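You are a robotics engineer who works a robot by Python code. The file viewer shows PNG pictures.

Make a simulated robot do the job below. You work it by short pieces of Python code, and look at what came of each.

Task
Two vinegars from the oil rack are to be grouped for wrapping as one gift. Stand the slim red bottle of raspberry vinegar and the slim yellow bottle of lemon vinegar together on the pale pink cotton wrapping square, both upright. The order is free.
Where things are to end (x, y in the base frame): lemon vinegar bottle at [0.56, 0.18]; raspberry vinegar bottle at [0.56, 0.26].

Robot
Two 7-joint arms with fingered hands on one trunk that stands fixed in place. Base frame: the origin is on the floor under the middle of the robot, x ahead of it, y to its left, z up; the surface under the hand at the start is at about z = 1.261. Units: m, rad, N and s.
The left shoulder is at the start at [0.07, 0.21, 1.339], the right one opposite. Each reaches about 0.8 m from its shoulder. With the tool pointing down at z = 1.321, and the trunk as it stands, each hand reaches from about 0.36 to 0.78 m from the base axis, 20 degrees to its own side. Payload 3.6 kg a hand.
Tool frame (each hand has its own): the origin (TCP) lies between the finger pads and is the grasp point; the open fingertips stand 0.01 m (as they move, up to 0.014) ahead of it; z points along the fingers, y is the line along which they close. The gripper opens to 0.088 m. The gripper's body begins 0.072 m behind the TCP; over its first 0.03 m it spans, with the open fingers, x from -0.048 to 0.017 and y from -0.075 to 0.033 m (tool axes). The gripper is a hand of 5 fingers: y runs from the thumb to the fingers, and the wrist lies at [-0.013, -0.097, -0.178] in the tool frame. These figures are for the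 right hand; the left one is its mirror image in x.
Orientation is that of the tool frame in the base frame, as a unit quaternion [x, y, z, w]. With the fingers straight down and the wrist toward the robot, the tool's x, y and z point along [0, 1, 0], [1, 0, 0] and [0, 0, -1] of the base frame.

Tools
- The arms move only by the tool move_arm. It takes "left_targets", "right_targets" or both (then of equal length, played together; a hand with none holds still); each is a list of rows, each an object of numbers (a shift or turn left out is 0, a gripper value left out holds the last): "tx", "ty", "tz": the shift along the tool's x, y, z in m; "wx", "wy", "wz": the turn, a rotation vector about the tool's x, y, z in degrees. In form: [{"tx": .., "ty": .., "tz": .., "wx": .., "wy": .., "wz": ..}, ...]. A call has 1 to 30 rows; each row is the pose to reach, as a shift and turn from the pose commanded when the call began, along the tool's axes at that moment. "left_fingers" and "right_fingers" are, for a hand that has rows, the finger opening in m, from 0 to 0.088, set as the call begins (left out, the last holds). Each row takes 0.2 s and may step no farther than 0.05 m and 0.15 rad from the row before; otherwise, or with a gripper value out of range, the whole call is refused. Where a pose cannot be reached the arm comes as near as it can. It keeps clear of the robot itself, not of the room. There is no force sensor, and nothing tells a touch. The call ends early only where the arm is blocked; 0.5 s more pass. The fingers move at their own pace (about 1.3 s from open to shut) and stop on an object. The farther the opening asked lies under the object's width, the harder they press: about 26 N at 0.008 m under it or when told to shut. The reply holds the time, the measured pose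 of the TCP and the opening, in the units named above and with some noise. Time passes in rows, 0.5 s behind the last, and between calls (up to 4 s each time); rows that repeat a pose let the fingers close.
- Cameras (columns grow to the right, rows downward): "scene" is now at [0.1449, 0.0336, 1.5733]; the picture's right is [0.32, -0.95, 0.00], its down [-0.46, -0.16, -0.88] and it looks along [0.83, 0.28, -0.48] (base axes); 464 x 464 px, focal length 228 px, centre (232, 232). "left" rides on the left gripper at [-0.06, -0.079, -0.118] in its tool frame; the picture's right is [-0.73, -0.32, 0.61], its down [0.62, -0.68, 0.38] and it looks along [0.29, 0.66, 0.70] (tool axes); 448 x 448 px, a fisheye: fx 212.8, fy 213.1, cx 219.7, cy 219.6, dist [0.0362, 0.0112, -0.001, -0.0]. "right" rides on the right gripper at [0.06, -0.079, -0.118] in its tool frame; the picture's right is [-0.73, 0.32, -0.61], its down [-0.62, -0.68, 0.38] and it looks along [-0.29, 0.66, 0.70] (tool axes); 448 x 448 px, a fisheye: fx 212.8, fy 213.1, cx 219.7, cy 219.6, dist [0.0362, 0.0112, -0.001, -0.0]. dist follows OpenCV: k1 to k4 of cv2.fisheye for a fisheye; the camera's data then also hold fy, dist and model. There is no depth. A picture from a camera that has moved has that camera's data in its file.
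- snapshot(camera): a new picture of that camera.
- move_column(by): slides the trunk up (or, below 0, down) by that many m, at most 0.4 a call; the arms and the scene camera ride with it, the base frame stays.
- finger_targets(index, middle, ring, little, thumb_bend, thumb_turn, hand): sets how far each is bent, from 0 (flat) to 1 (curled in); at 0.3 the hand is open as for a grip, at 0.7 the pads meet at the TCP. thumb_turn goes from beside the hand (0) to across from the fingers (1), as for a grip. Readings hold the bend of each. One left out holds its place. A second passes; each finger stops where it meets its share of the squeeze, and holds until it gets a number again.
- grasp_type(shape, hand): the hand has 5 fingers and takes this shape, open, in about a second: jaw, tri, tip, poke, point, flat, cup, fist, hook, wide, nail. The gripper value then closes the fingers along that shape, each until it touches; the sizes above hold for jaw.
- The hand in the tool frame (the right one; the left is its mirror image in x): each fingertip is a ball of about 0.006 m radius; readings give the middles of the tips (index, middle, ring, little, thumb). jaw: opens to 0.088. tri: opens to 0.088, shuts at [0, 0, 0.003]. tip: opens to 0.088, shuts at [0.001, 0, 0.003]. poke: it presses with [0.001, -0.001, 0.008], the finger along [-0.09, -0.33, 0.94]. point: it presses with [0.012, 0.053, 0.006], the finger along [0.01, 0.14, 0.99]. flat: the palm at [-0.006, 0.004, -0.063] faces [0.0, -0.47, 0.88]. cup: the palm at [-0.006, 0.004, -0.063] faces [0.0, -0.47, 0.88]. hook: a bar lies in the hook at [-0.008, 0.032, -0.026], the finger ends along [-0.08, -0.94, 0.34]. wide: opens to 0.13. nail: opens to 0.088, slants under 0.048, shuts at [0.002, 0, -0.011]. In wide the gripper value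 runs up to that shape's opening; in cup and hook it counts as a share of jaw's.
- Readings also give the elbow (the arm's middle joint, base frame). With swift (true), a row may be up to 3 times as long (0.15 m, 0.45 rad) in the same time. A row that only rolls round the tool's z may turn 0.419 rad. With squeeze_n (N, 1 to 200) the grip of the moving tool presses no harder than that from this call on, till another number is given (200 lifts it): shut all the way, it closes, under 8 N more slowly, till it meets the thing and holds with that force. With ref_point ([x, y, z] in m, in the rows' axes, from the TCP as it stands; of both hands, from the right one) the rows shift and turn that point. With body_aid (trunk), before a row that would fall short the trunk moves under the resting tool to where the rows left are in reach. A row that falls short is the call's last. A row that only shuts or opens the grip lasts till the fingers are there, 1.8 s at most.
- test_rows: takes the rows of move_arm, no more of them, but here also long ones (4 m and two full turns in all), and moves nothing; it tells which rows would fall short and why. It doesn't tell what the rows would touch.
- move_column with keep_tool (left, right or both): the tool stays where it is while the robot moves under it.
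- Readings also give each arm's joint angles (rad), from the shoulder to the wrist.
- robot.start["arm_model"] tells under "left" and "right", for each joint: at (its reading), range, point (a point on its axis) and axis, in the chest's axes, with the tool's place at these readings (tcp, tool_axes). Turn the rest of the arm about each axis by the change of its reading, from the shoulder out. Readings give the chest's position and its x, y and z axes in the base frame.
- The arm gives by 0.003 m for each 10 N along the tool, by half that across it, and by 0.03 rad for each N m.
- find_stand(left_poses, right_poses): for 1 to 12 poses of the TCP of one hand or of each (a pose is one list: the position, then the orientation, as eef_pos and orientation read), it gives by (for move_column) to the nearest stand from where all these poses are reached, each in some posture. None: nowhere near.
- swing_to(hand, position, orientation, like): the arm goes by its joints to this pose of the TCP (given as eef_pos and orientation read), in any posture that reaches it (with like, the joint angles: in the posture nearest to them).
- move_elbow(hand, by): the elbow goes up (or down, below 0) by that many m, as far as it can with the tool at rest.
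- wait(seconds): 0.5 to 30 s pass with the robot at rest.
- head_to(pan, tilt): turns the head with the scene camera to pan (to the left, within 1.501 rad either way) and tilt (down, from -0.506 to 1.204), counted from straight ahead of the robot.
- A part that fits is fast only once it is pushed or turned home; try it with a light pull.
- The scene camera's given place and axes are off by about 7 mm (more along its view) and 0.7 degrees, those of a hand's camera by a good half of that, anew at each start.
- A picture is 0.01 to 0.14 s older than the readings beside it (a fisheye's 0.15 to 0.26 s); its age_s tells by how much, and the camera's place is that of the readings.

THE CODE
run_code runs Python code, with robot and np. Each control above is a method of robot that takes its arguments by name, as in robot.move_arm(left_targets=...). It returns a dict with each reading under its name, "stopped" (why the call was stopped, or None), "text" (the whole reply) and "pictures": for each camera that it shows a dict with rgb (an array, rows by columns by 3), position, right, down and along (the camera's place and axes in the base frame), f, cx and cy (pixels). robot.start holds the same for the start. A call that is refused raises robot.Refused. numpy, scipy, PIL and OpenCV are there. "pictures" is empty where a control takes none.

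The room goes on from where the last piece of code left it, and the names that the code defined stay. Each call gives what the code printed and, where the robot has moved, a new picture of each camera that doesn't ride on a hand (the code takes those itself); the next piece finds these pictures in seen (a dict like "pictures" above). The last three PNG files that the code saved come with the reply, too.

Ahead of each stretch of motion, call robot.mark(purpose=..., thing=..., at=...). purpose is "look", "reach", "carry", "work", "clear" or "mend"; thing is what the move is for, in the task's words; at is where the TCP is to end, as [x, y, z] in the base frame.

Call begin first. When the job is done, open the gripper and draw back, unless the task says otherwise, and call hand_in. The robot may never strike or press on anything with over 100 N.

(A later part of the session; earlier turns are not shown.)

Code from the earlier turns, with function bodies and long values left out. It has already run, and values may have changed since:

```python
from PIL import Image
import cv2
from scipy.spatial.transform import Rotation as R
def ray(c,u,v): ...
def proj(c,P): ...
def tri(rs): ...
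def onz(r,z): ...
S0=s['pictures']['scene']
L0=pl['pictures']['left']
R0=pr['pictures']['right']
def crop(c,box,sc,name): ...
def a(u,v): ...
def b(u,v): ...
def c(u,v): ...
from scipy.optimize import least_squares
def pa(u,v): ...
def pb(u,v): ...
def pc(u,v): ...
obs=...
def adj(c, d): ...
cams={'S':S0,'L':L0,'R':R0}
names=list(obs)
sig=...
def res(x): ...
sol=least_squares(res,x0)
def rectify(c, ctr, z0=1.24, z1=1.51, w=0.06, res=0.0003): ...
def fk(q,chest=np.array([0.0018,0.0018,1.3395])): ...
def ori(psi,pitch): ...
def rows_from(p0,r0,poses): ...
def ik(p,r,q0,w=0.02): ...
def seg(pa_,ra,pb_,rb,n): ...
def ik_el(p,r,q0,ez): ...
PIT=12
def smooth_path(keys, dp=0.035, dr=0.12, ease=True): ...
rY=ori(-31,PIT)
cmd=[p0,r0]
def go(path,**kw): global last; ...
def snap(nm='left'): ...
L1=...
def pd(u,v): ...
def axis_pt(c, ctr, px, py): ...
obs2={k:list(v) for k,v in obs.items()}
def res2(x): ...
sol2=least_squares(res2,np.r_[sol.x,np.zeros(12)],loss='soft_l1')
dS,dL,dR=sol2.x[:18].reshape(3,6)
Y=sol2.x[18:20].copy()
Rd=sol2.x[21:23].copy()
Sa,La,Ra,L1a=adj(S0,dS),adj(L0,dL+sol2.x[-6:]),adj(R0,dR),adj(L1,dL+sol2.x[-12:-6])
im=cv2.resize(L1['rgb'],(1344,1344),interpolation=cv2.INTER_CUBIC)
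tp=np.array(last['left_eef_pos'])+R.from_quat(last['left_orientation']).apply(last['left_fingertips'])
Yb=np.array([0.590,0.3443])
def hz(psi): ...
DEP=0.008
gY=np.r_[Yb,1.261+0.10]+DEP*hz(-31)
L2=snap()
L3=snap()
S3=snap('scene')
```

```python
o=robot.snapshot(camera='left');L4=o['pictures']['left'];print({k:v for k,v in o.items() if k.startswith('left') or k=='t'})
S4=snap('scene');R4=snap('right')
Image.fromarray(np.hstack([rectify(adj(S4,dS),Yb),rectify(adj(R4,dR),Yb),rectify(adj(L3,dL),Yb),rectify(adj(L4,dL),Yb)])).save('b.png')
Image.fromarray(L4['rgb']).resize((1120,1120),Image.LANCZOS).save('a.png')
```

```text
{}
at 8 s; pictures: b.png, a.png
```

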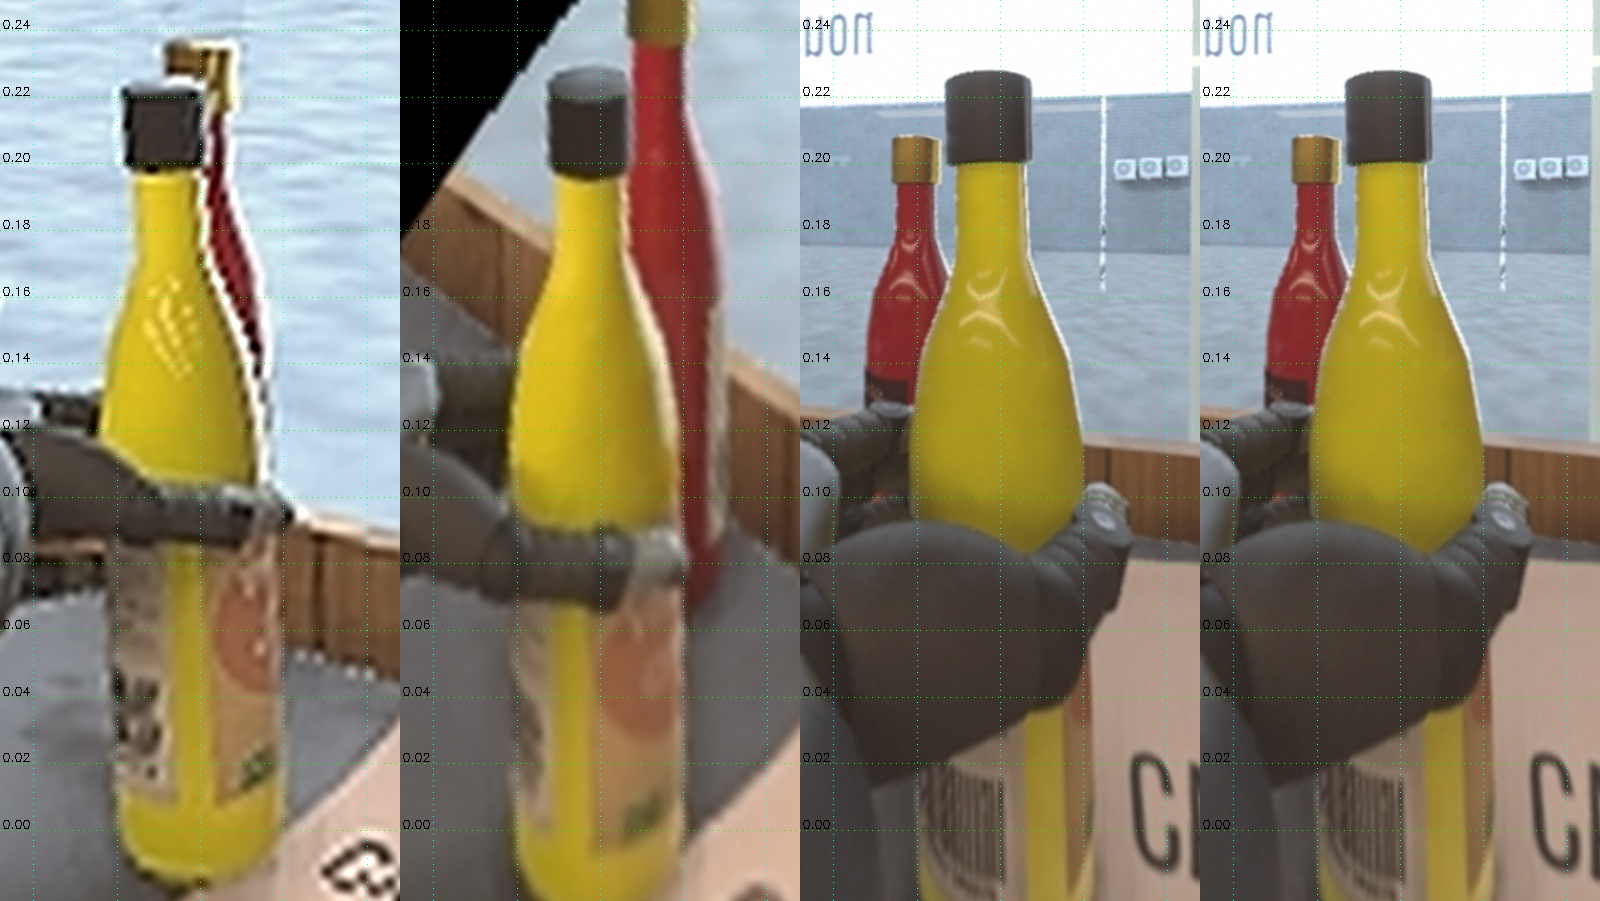

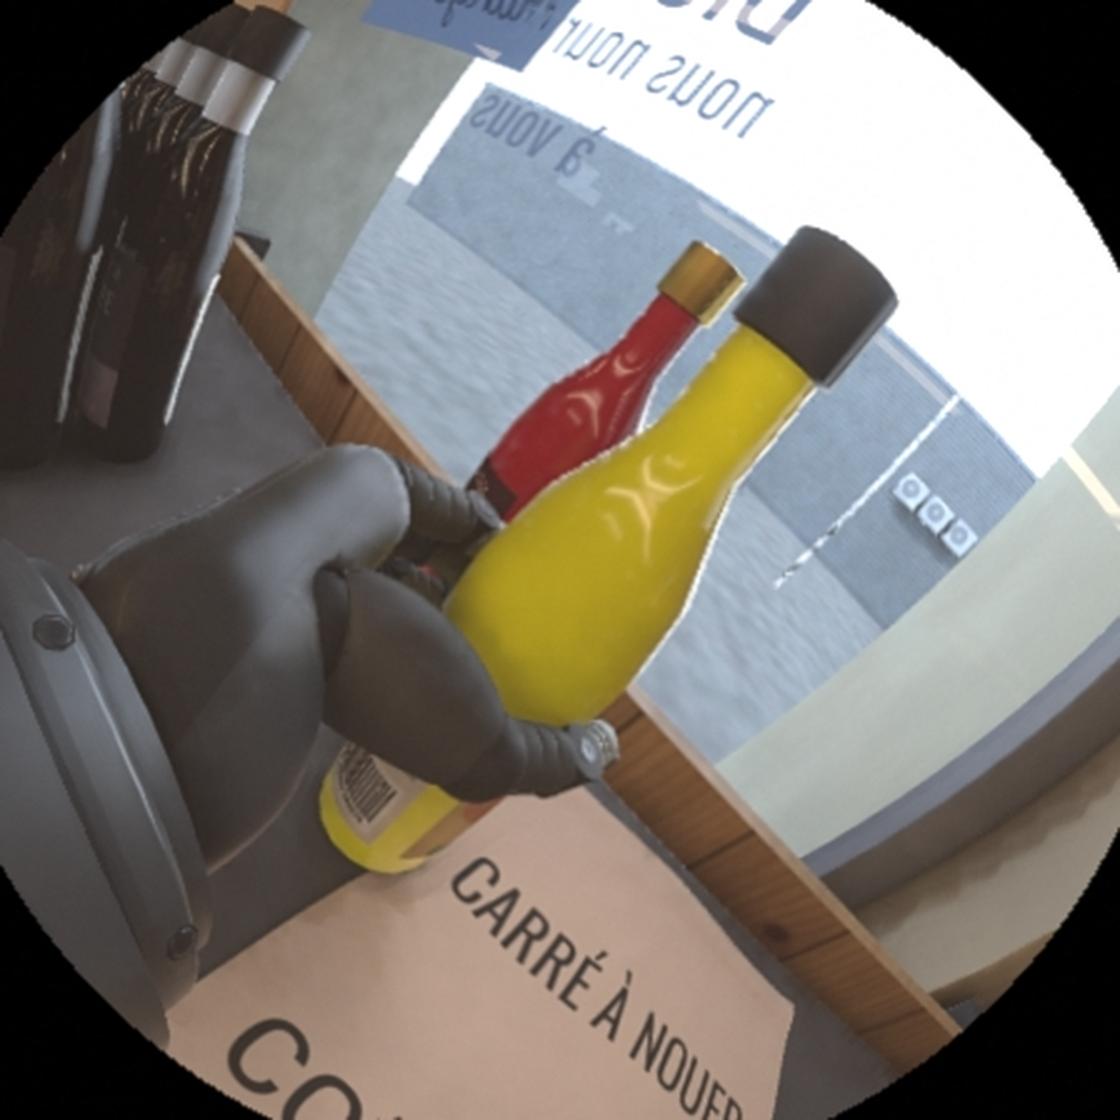

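```python
print(o['text'])
for n,c_ in (('S0',S0),('S3',S3),('S4',S4),('L2',L2),('L3',L3),('L4',L4),('R0',R0),('R4',R4)): print(n,c_['age_s'],c_['position'],c_['along'],c_['right'])
print(np.abs(L3['rgb'].astype(int)-L4['rgb']).mean(),np.abs(S3['rgb'].astype(int)-S4['rgb']).mean())
def cr(c,box,sc): return np.array(Image.fromarray(c['rgb']).crop(box).resize(((box[2]-box[0])*sc,(box[3]-box[1])*sc),Image.BICUBIC))
Image.fromarray(np.hstack([cr(S0,(135,135,195,255),7),cr(S4,(135,135,195,255),7),cr(R0,(35,0,105,140),6),cr(R4,(35,0,105,140),6)])).save('a.png')
```

```text
taken
S0 0.042 [0.1449 0.0336 1.5733] [ 0.8284  0.2832 -0.4833] [ 3.239e-01 -9.461e-01  7.000e-04]
S3 0.047 [0.1458 0.0334 1.5735] [ 0.8281  0.2832 -0.4837] [ 3.238e-01 -9.461e-01  4.000e-04]
S4 0.047 [0.1458 0.0334 1.5735] [ 0.8281  0.2832 -0.4837] [ 3.238e-01 -9.461e-01  4.000e-04]
L2 0.186 [0.4685 0.3235 1.4473] [ 0.8685  0.2428 -0.4321] [ 0.4747 -0.6584  0.5841]
L3 0.182 [0.468  0.3232 1.4478] [ 0.8689  0.2442 -0.4306] [ 0.4742 -0.6602  0.5826]
L4 0.182 [0.468  0.3232 1.4478] [ 0.8689  0.2442 -0.4306] [ 0.4742 -0.6602  0.5826]
R0 0.255 [0.3342 0.055  1.6544] [ 0.6561 -0.2885 -0.6972] [ 0.3237 -0.727   0.6056]
R4 0.26 [0.3341 0.0547 1.6544] [ 0.6556 -0.289  -0.6975] [ 0.3242 -0.7266  0.6058]
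2.2066376355229593 0.7987839997027348
at 8 s; pictures: a.png
```

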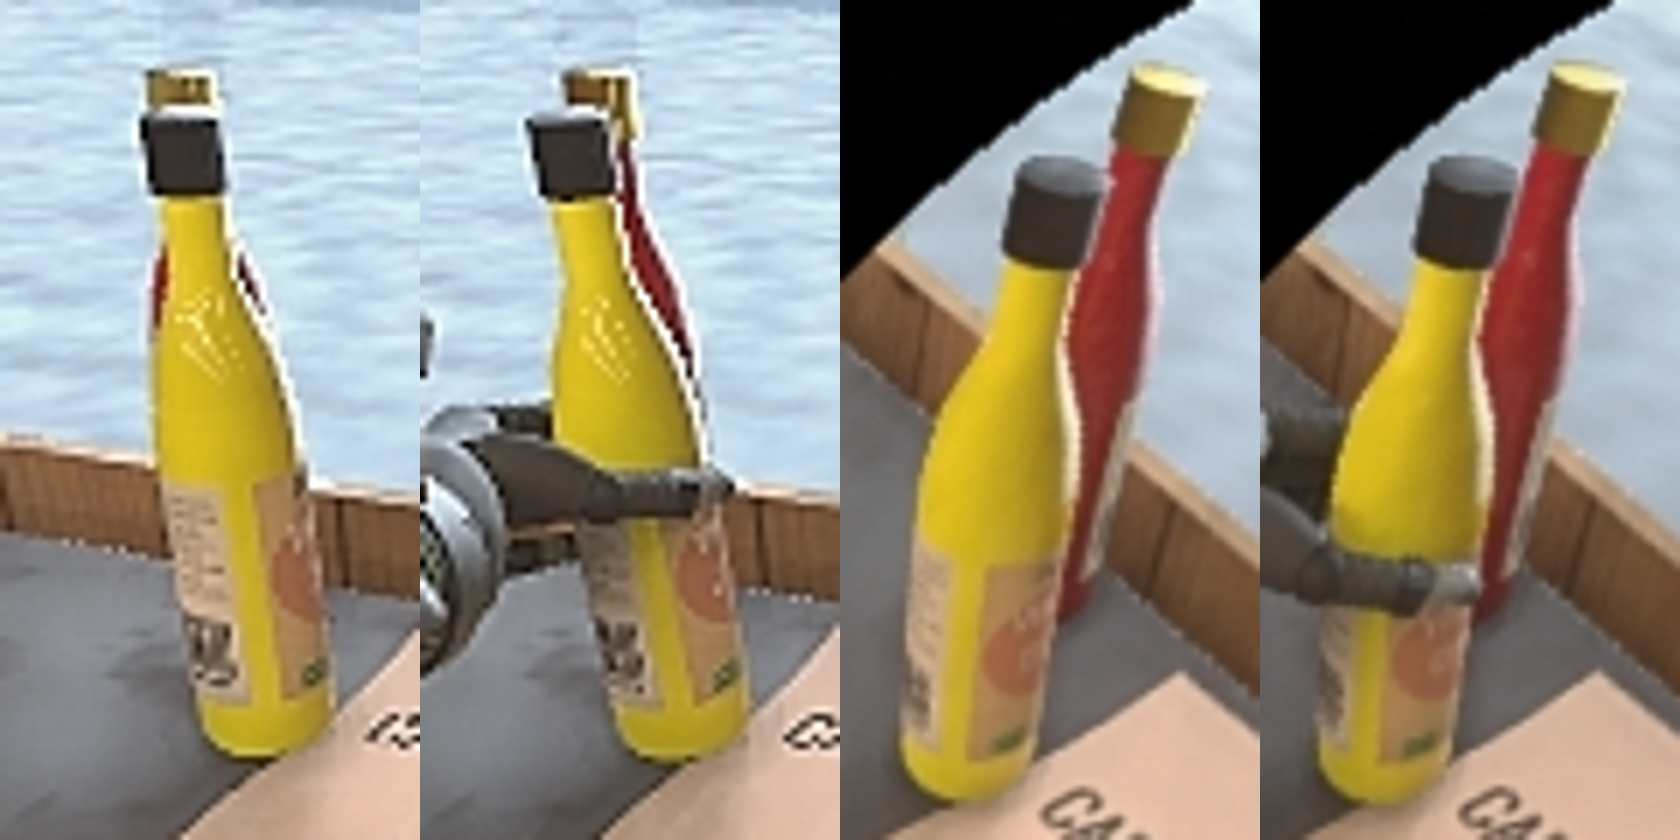

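```python
cmd[0]=gY+np.array([-0.0005,-0.003,0.004])
rP=ori(-48,PIT)
tY=np.array([0.56,0.18,1.365])+0.013*hz(-48)
robot.mark(purpose='carry',thing='lemon vinegar bottle',at=[float(x) for x in tY])
g=cmd[0].copy()
path=[(g+[0,0,0.005],rY),(g+[0,0,0.016],rY)]+smooth_path([(g+[0,0,0.016],rY),(g+[-0.004,-0.025,0.036],ori(-33,PIT)),(tY+[0.004,0.035,0.036],ori(-45,PIT)),(tY+[0,0,0.02],rP)],dp=0.028)
print(len(path),robot.test_rows(left_targets=rows_from(cmd[0],cmd[1],path))['text'].split('\n')[0])
go(path)
L5=snap();S5=snap('scene');R5=snap('right');TY=np.array([0.56,0.18])
Image.fromarray(np.hstack([rectify(adj(S5,dS),TY,z0=1.24,z1=1.53),rectify(adj(R5,dR),TY,z0=1.24,z1=1.53),rectify(adj(L5,dL),TY,z0=1.24,z1=1.53)])).save('b.png')
Image.fromarray(L5['rgb']).resize((1120,1120),Image.LANCZOS).save('a.png')
```

```text
10 every row is in reach
stopped None
t: 10.5
left_eef_pos: [0.5683, 0.1701, 1.3834]
left_orientation: [0.321, 0.711, -0.253, 0.572]
left_width: 0.0303
left_shape: jaw
left_bend: [0.57, 0.56, 0.57, 0.57, 0.56, 1.0]
left_fingertips: [[-0.0053, 0.0208, 0.0027], [0.0089, 0.0203, 0.0041], [0.023, 0.0211, -0.0009], [0.0358, 0.0232, -0.0094], [0.0005, -0.0225, 0.0027]]
left_joint angles: [1.004, 0.929, -0.616, 2.234, 0.518, -1.183, 2.272]
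left_elbow: [0.2495, 0.4464, 1.2509]
left joints allow a turn about the tool's z of: [6.283, -1.047]
trunk travel left (down, up): [-0.875, 0.065]
chest position: [0.0041, 0.0005, 1.3372]
chest axes: [[1.0, -0.0002, -0.0026], [0.0002, 1.0, -0.0007], [0.0026, 0.0007, 1.0]]
head pan, tilt: [0.33, 0.503]
err [-0.0004 -0.0002 -0.0016] [ 0.7   0.05 -0.25]
at 10 s; pictures: scene, b.png, a.png
```

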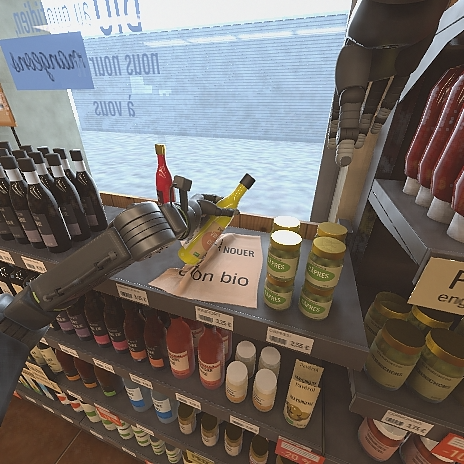

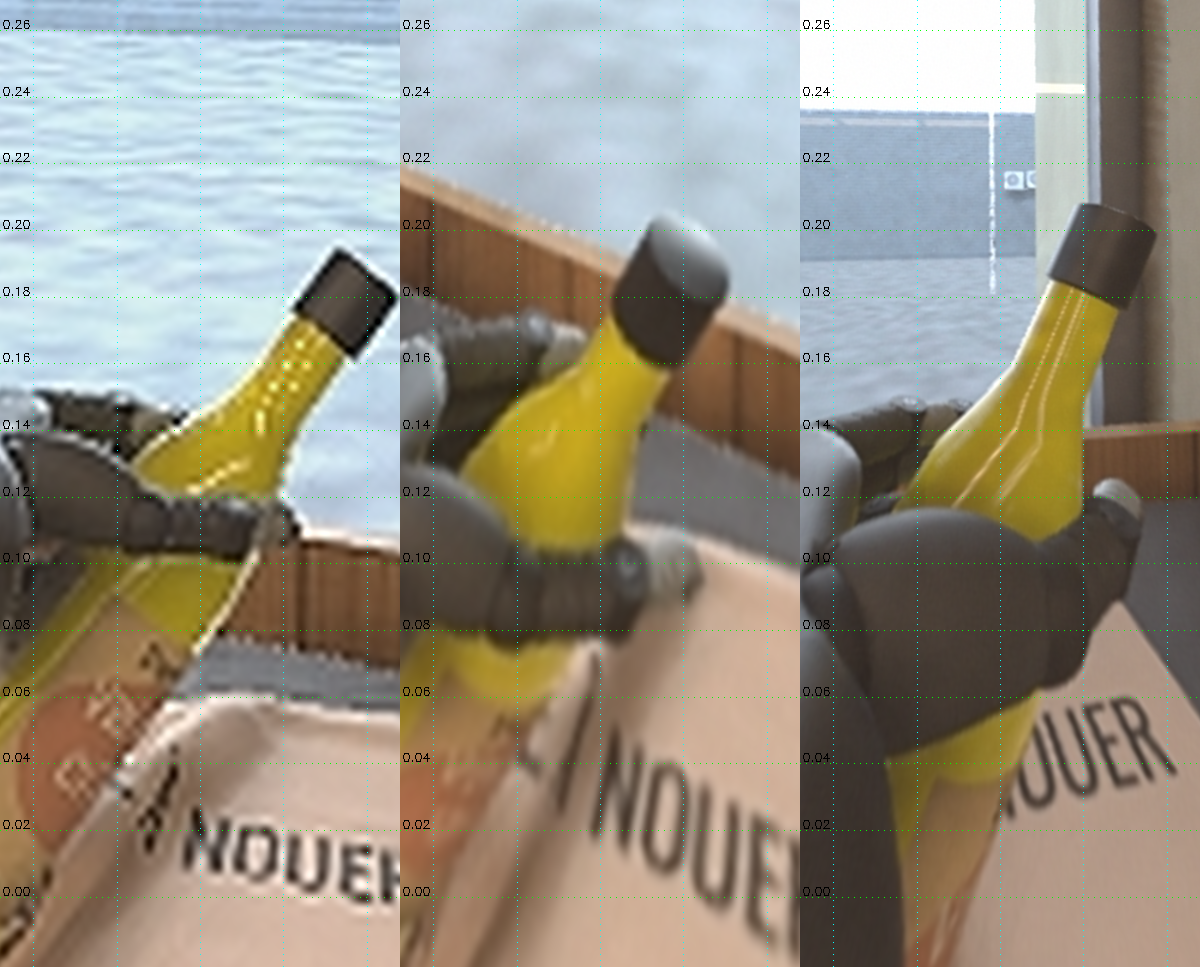

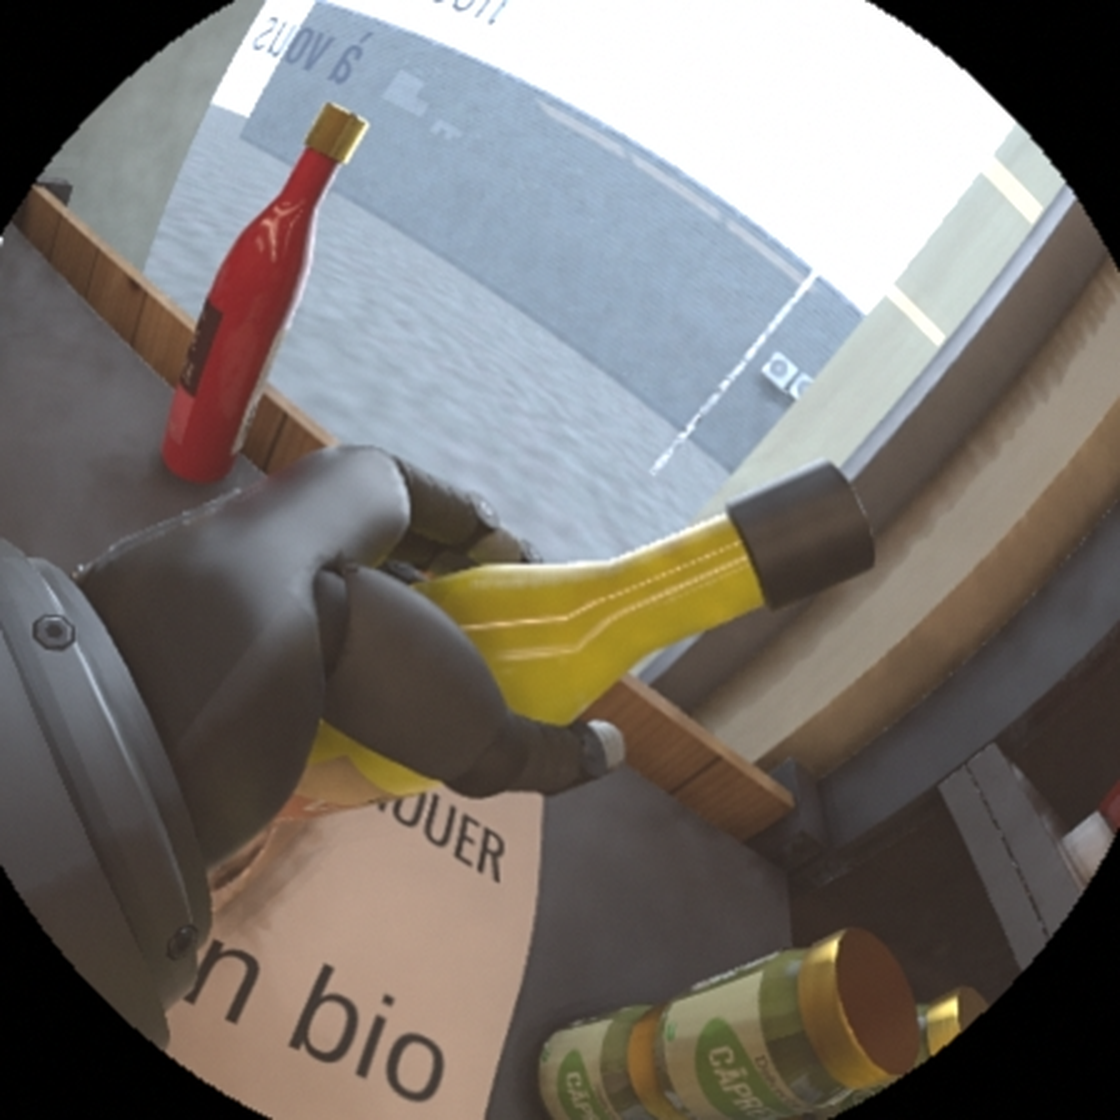

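```python
crop(S5,(130,150,300,320),8,'a.png');crop(R5,(0,60,200,280),6,'b.png')
Image.fromarray(R5['rgb']).resize((1120,1120),Image.LANCZOS).save('c.png')
```

```text
at 10 s; pictures: a.png, b.png, c.png
```

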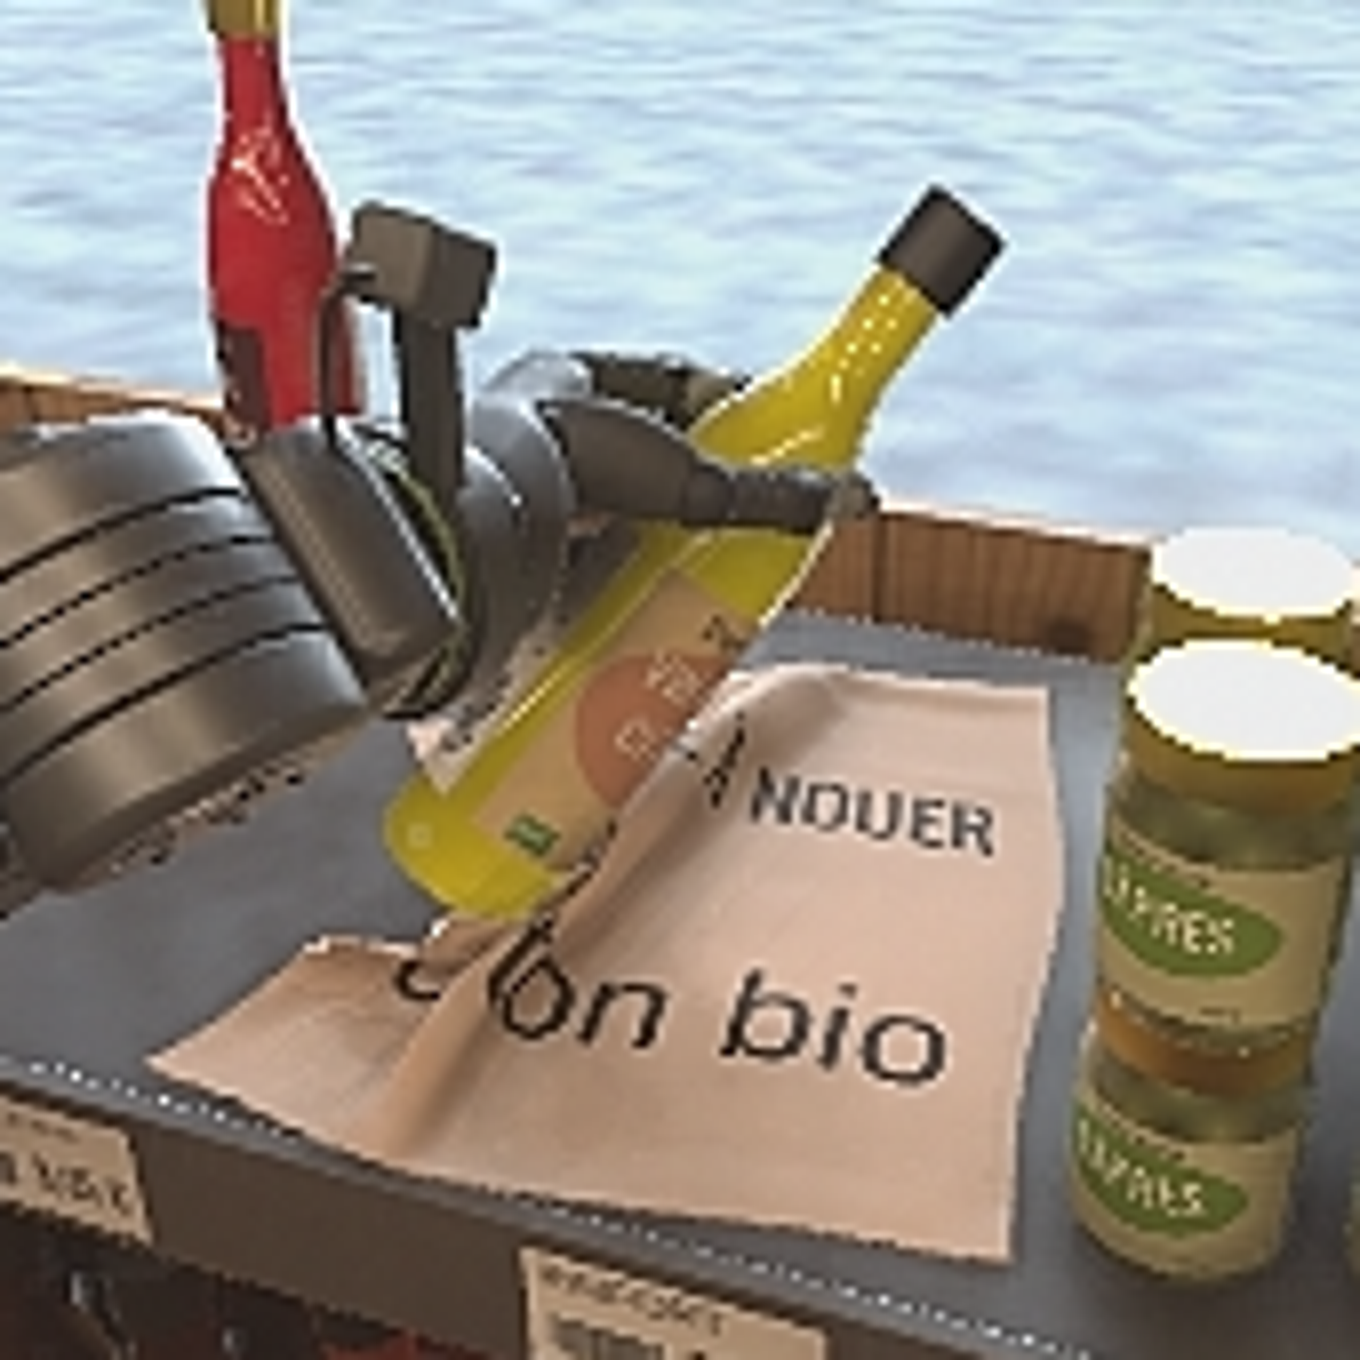

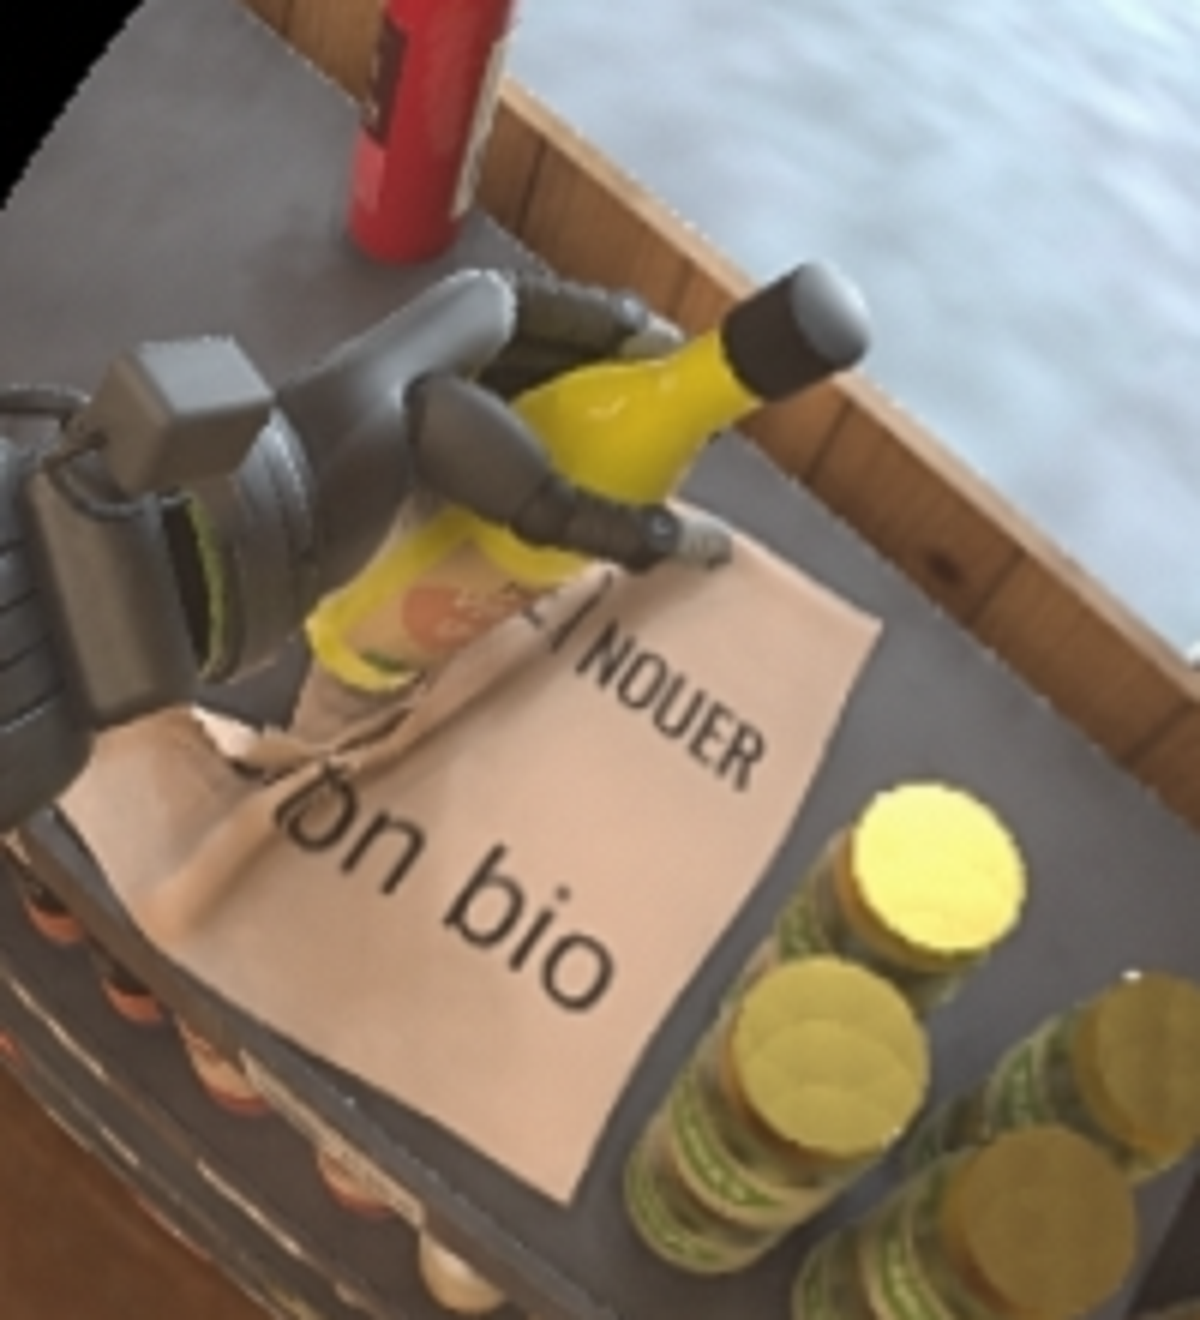

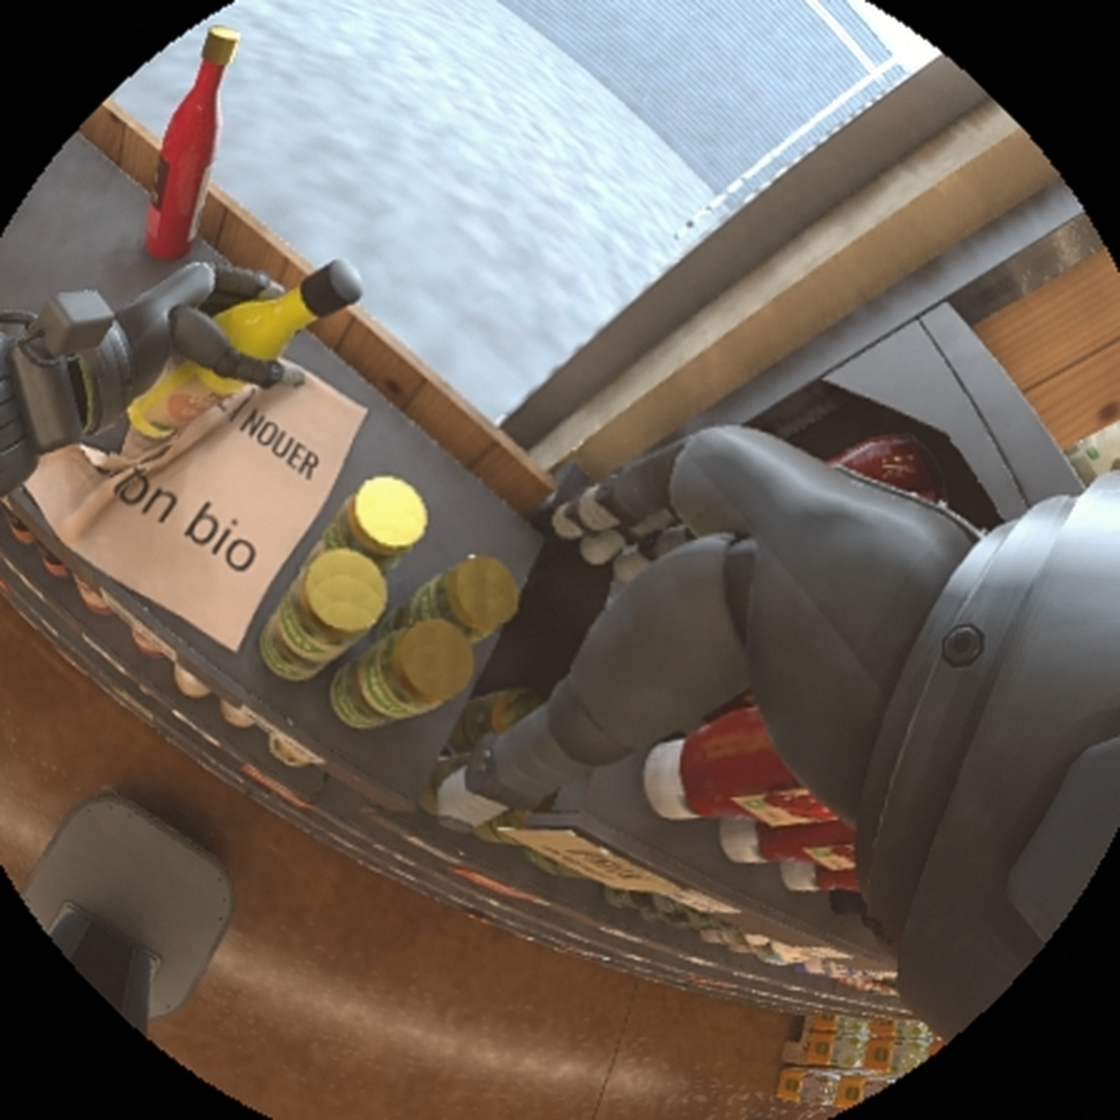

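```python
prof=np.array([[0,0.020],[0.002,0.0235],[0.006,0.025],[0.03,0.025],[0.06,0.025],[0.09,0.025],[0.11,0.025],[0.125,0.024],[0.14,0.0215],[0.155,0.016],[0.17,0.0105],[0.185,0.01],[0.199,0.01],[0.1995,0.0125],[0.2235,0.0125]])
def bottle_pts(base,ax,n=36):
    ax=ax/np.linalg.norm(ax);e1=np.cross(ax,[1,0,0]);e1/=np.linalg.norm(e1);e2=np.cross(ax,e1);th=np.linspace(0,2*np.pi,n,endpoint=False)
    return [base+h*ax+r*(np.outer(np.cos(th),e1)+np.outer(np.sin(th),e2)) for h,r in prof]
def overlay(c,bots,box,sc,extra=None):
    im=cr(c,box,sc).copy();off=0 if c.get('model')!='fisheye' else 0.5
    for base,ax in bots:
        m=np.zeros(im.shape[:2],np.uint8);rs=[((proj(c,r)+off-box[:2])*sc) for r in bottle_pts(np.array(base),np.array(ax))]
        for r1,r2 in zip(rs[:-1],rs[1:]): cv2.fillConvexPoly(m,cv2.convexHull(np.vstack([r1,r2]).astype(np.int32)),255)
        cs,_=cv2.findContours(m,cv2.RETR_EXTERNAL,cv2.CHAIN_APPROX_NONE);cv2.drawContours(im,cs,-1,(0,255,255),1)
    if extra is not None:
        for u,v in (proj(c,extra)+off-box[:2])*sc: cv2.circle(im,(int(u),int(v)),3,(255,0,0),-1)
    return im
S5a,R5a,L5a=adj(S5,dS),adj(R5,dR),adj(L5,dL)
top,e=tri([ray(S5a,130+968/8,150+213/8),ray(R5a,830/6-.5,60+315/6-.5),ray(L5a,850/2.5-.5,512/2.5-.5)]);print(top,e)
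o_,d_=ray(S5a,130+462/8,150+868/8);o2,d2=ray(R5a,368/6-.5,60+640/6-.5)
def f(x):
    return np.r_[np.cross(x-o_,d_),np.cross(x-o2,d2),3*(np.linalg.norm(x-top)-0.2235)]
base=least_squares(f,[0.54,0.26,1.28]).x;ax=(top-base)/np.linalg.norm(top-base);print(base,ax,np.degrees(np.arccos(ax[2])),'lowest',np.vstack(bottle_pts(base,ax))[:,2].min())
pm=np.array(last['left_eef_pos']);rm=R.from_quat(last['left_orientation'])
print('in tool',rm.inv().apply(base-pm),rm.inv().apply(ax))
for tip in last['left_fingertips']:
    v=pm+rm.apply(tip)-base;h=v@ax;print('tip h',round(h,3),'r',round(np.linalg.norm(v-h*ax),4),'bottle r',np.interp(h,*prof.T).round(4))
Image.fromarray(overlay(S5a,[(base,ax)],(130,150,300,320),7)).save('a.png')
Image.fromarray(overlay(R5a,[(base,ax)],(0,60,200,280),5)).save('b.png')
Image.fromarray(overlay(L5a,[(base,ax)],(0,0,448,448),2)).save('c.png')
for n,(us,vs),(ur,vr) in (('near left',(148,1060),(57,800)),('near right',(1012,1262),(570,1203)),('far right',(1050,688),(882,625))):
    print(n,tri([ray(S5a,130+us/8,150+vs/8),ray(R5a,ur/6-.5,60+vr/6-.5)]),onz(ray(S5a,130+us/8,150+vs/8),1.262).round(3))
```

```text
[0.56192384 0.1414232  1.46011767] [0.0139, 0.0107, 0.0046]
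[0.51627257 0.24840039 1.26899287] [ 0.20404271 -0.4781448   0.85425062] 31.322955155445364 lowest 1.2584846287547782
in tool [ 0.13199816  0.0124639  -0.06593886] [-0.94210581 -0.15975339  0.29481435]
tip h 0.148 r 0.0407 bottle r 0.0185
tip h 0.135 r 0.0424 bottle r 0.0223
tip h 0.12 r 0.0409 bottle r 0.0243
tip h 0.106 r 0.0377 bottle r 0.025
tip h 0.15 r 0.0285 bottle r 0.0179
near left (array([0.40944339, 0.2750536 , 1.27274796]), [0.0066, 0.0066]) [0.419 0.292 1.262]
near right (array([0.42710536, 0.07298111, 1.26204902]), [0.0013, 0.0013]) [0.427 0.074 1.262]
far right (array([0.67786037, 0.12264794, 1.26202757]), [0.0009, 0.0009]) [0.678 0.122 1.262]
at 10 s; pictures: a.png, b.png, c.png
```

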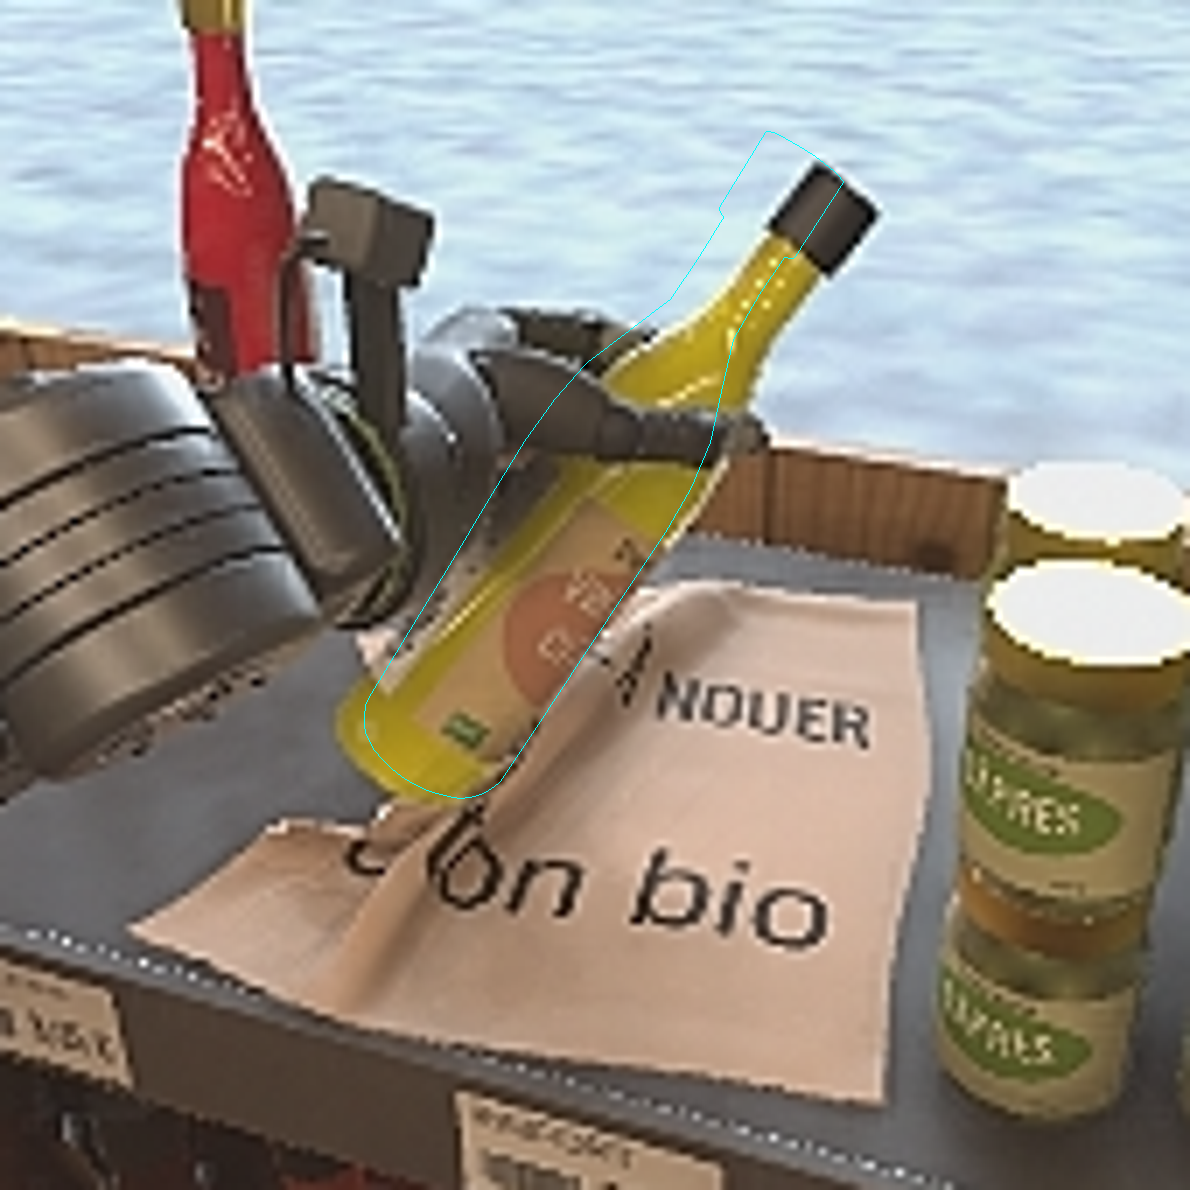

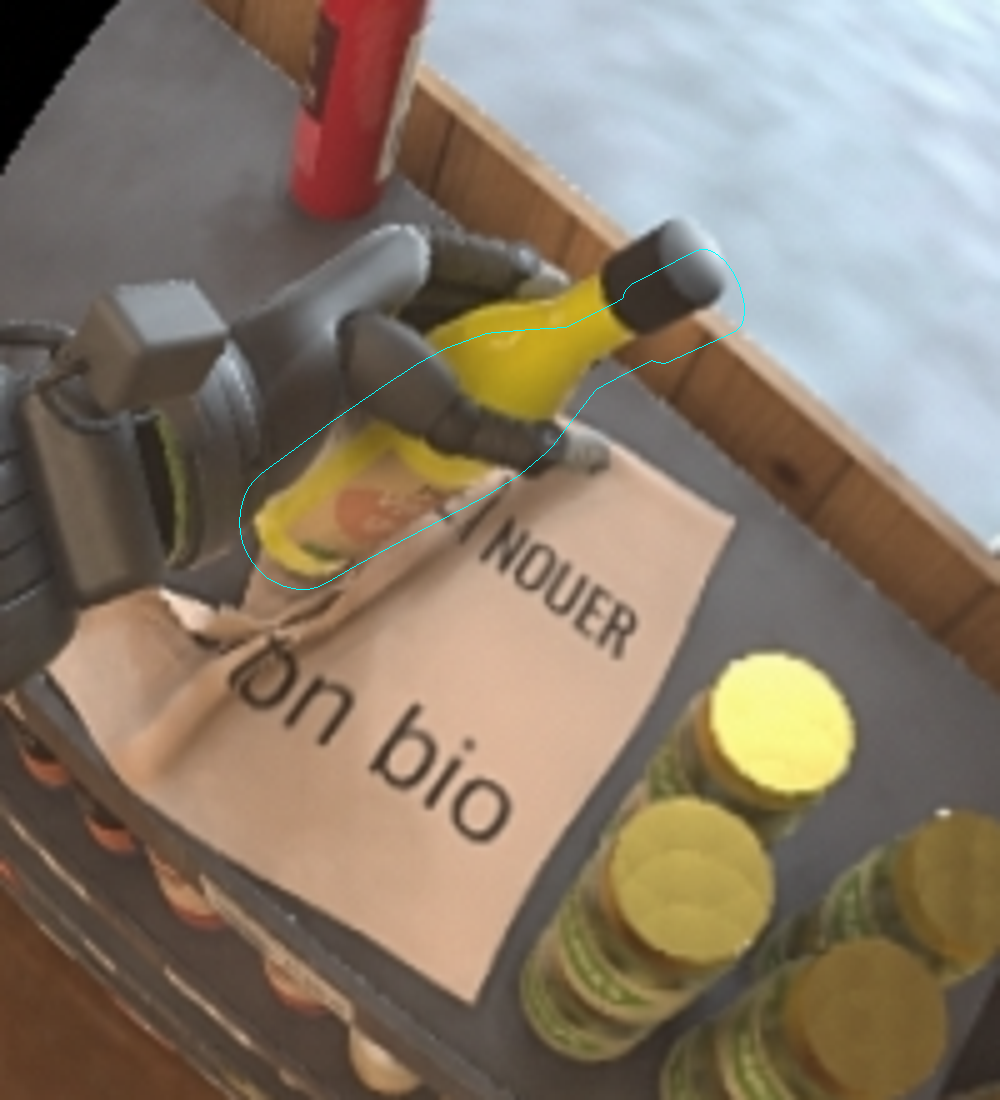

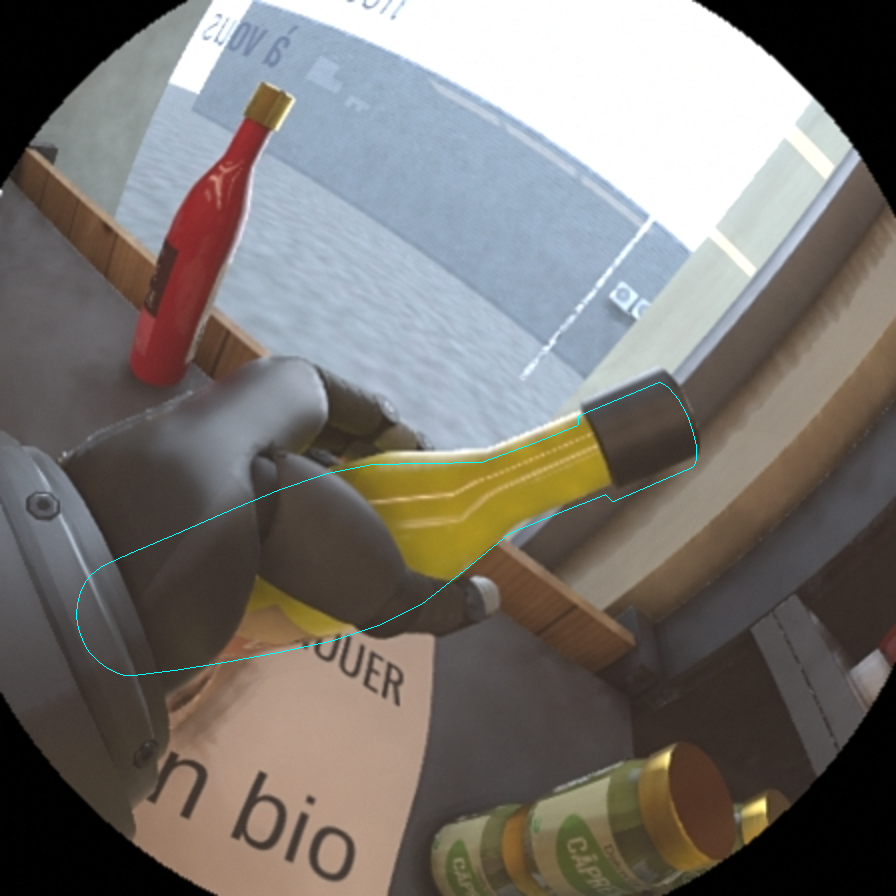

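```python
robot.mark(purpose='mend',thing='lemon vinegar bottle',at=[float(x) for x in cmd[0]])
go([(cmd[0],cmd[1])]*4,left_fingers=0.0)
def look():
    global Sx,Rx,Lx
    Sx,Rx,Lx=adj(snap('scene'),dS),adj(snap('right'),dR),adj(snap('left'),dL)
look()
def tips(): return np.array(last['left_eef_pos'])+R.from_quat(last['left_orientation']).apply(last['left_fingertips'])
def show(bots=(),sb=(130,150,300,320),rb=(0,60,200,280),extra=None):
    ex=tips() if extra is None else extra
    Image.fromarray(overlay(Sx,bots,sb,7,ex)).save('a.png')
    Image.fromarray(overlay(Rx,bots,rb,5,ex)).save('b.png')
    Image.fromarray(overlay(Lx,bots,(0,0,448,448),2,ex)).save('c.png')
show()
```

```text
stopped None
t: 13.5
left_eef_pos: [0.5677, 0.1698, 1.3842]
left_orientation: [0.316, 0.71, -0.255, 0.576]
left_width: 0.0001
left_shape: jaw
left_bend: [0.71, 0.71, 0.71, 0.71, 0.74, 1.0]
left_fingertips: [[-0.0045, -0.0008, 0.0032], [0.0105, 0.0007, 0.003], [0.0226, 0.0018, -0.0001], [0.036, 0.0042, -0.0097], [0.002, 0.0025, 0.0004]]
left_joint angles: [0.997, 0.929, -0.611, 2.239, 0.513, -1.185, 2.286]
left_elbow: [0.2471, 0.4446, 1.2486]
left joints allow a turn about the tool's z of: [6.283, -1.047]
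trunk travel left (down, up): [-0.875, 0.065]
chest position: [0.0036, 0.0008, 1.3375]
chest axes: [[1.0, 0.0, -0.0022], [0.0, 1.0, -0.001], [0.0022, 0.001, 1.0]]
head pan, tilt: [0.33, 0.503]
err [-0.001  -0.0005 -0.0008] [ 0.03 -0.12  0.1 ]
at 14 s; pictures: scene, a.png, b.png, c.png
```

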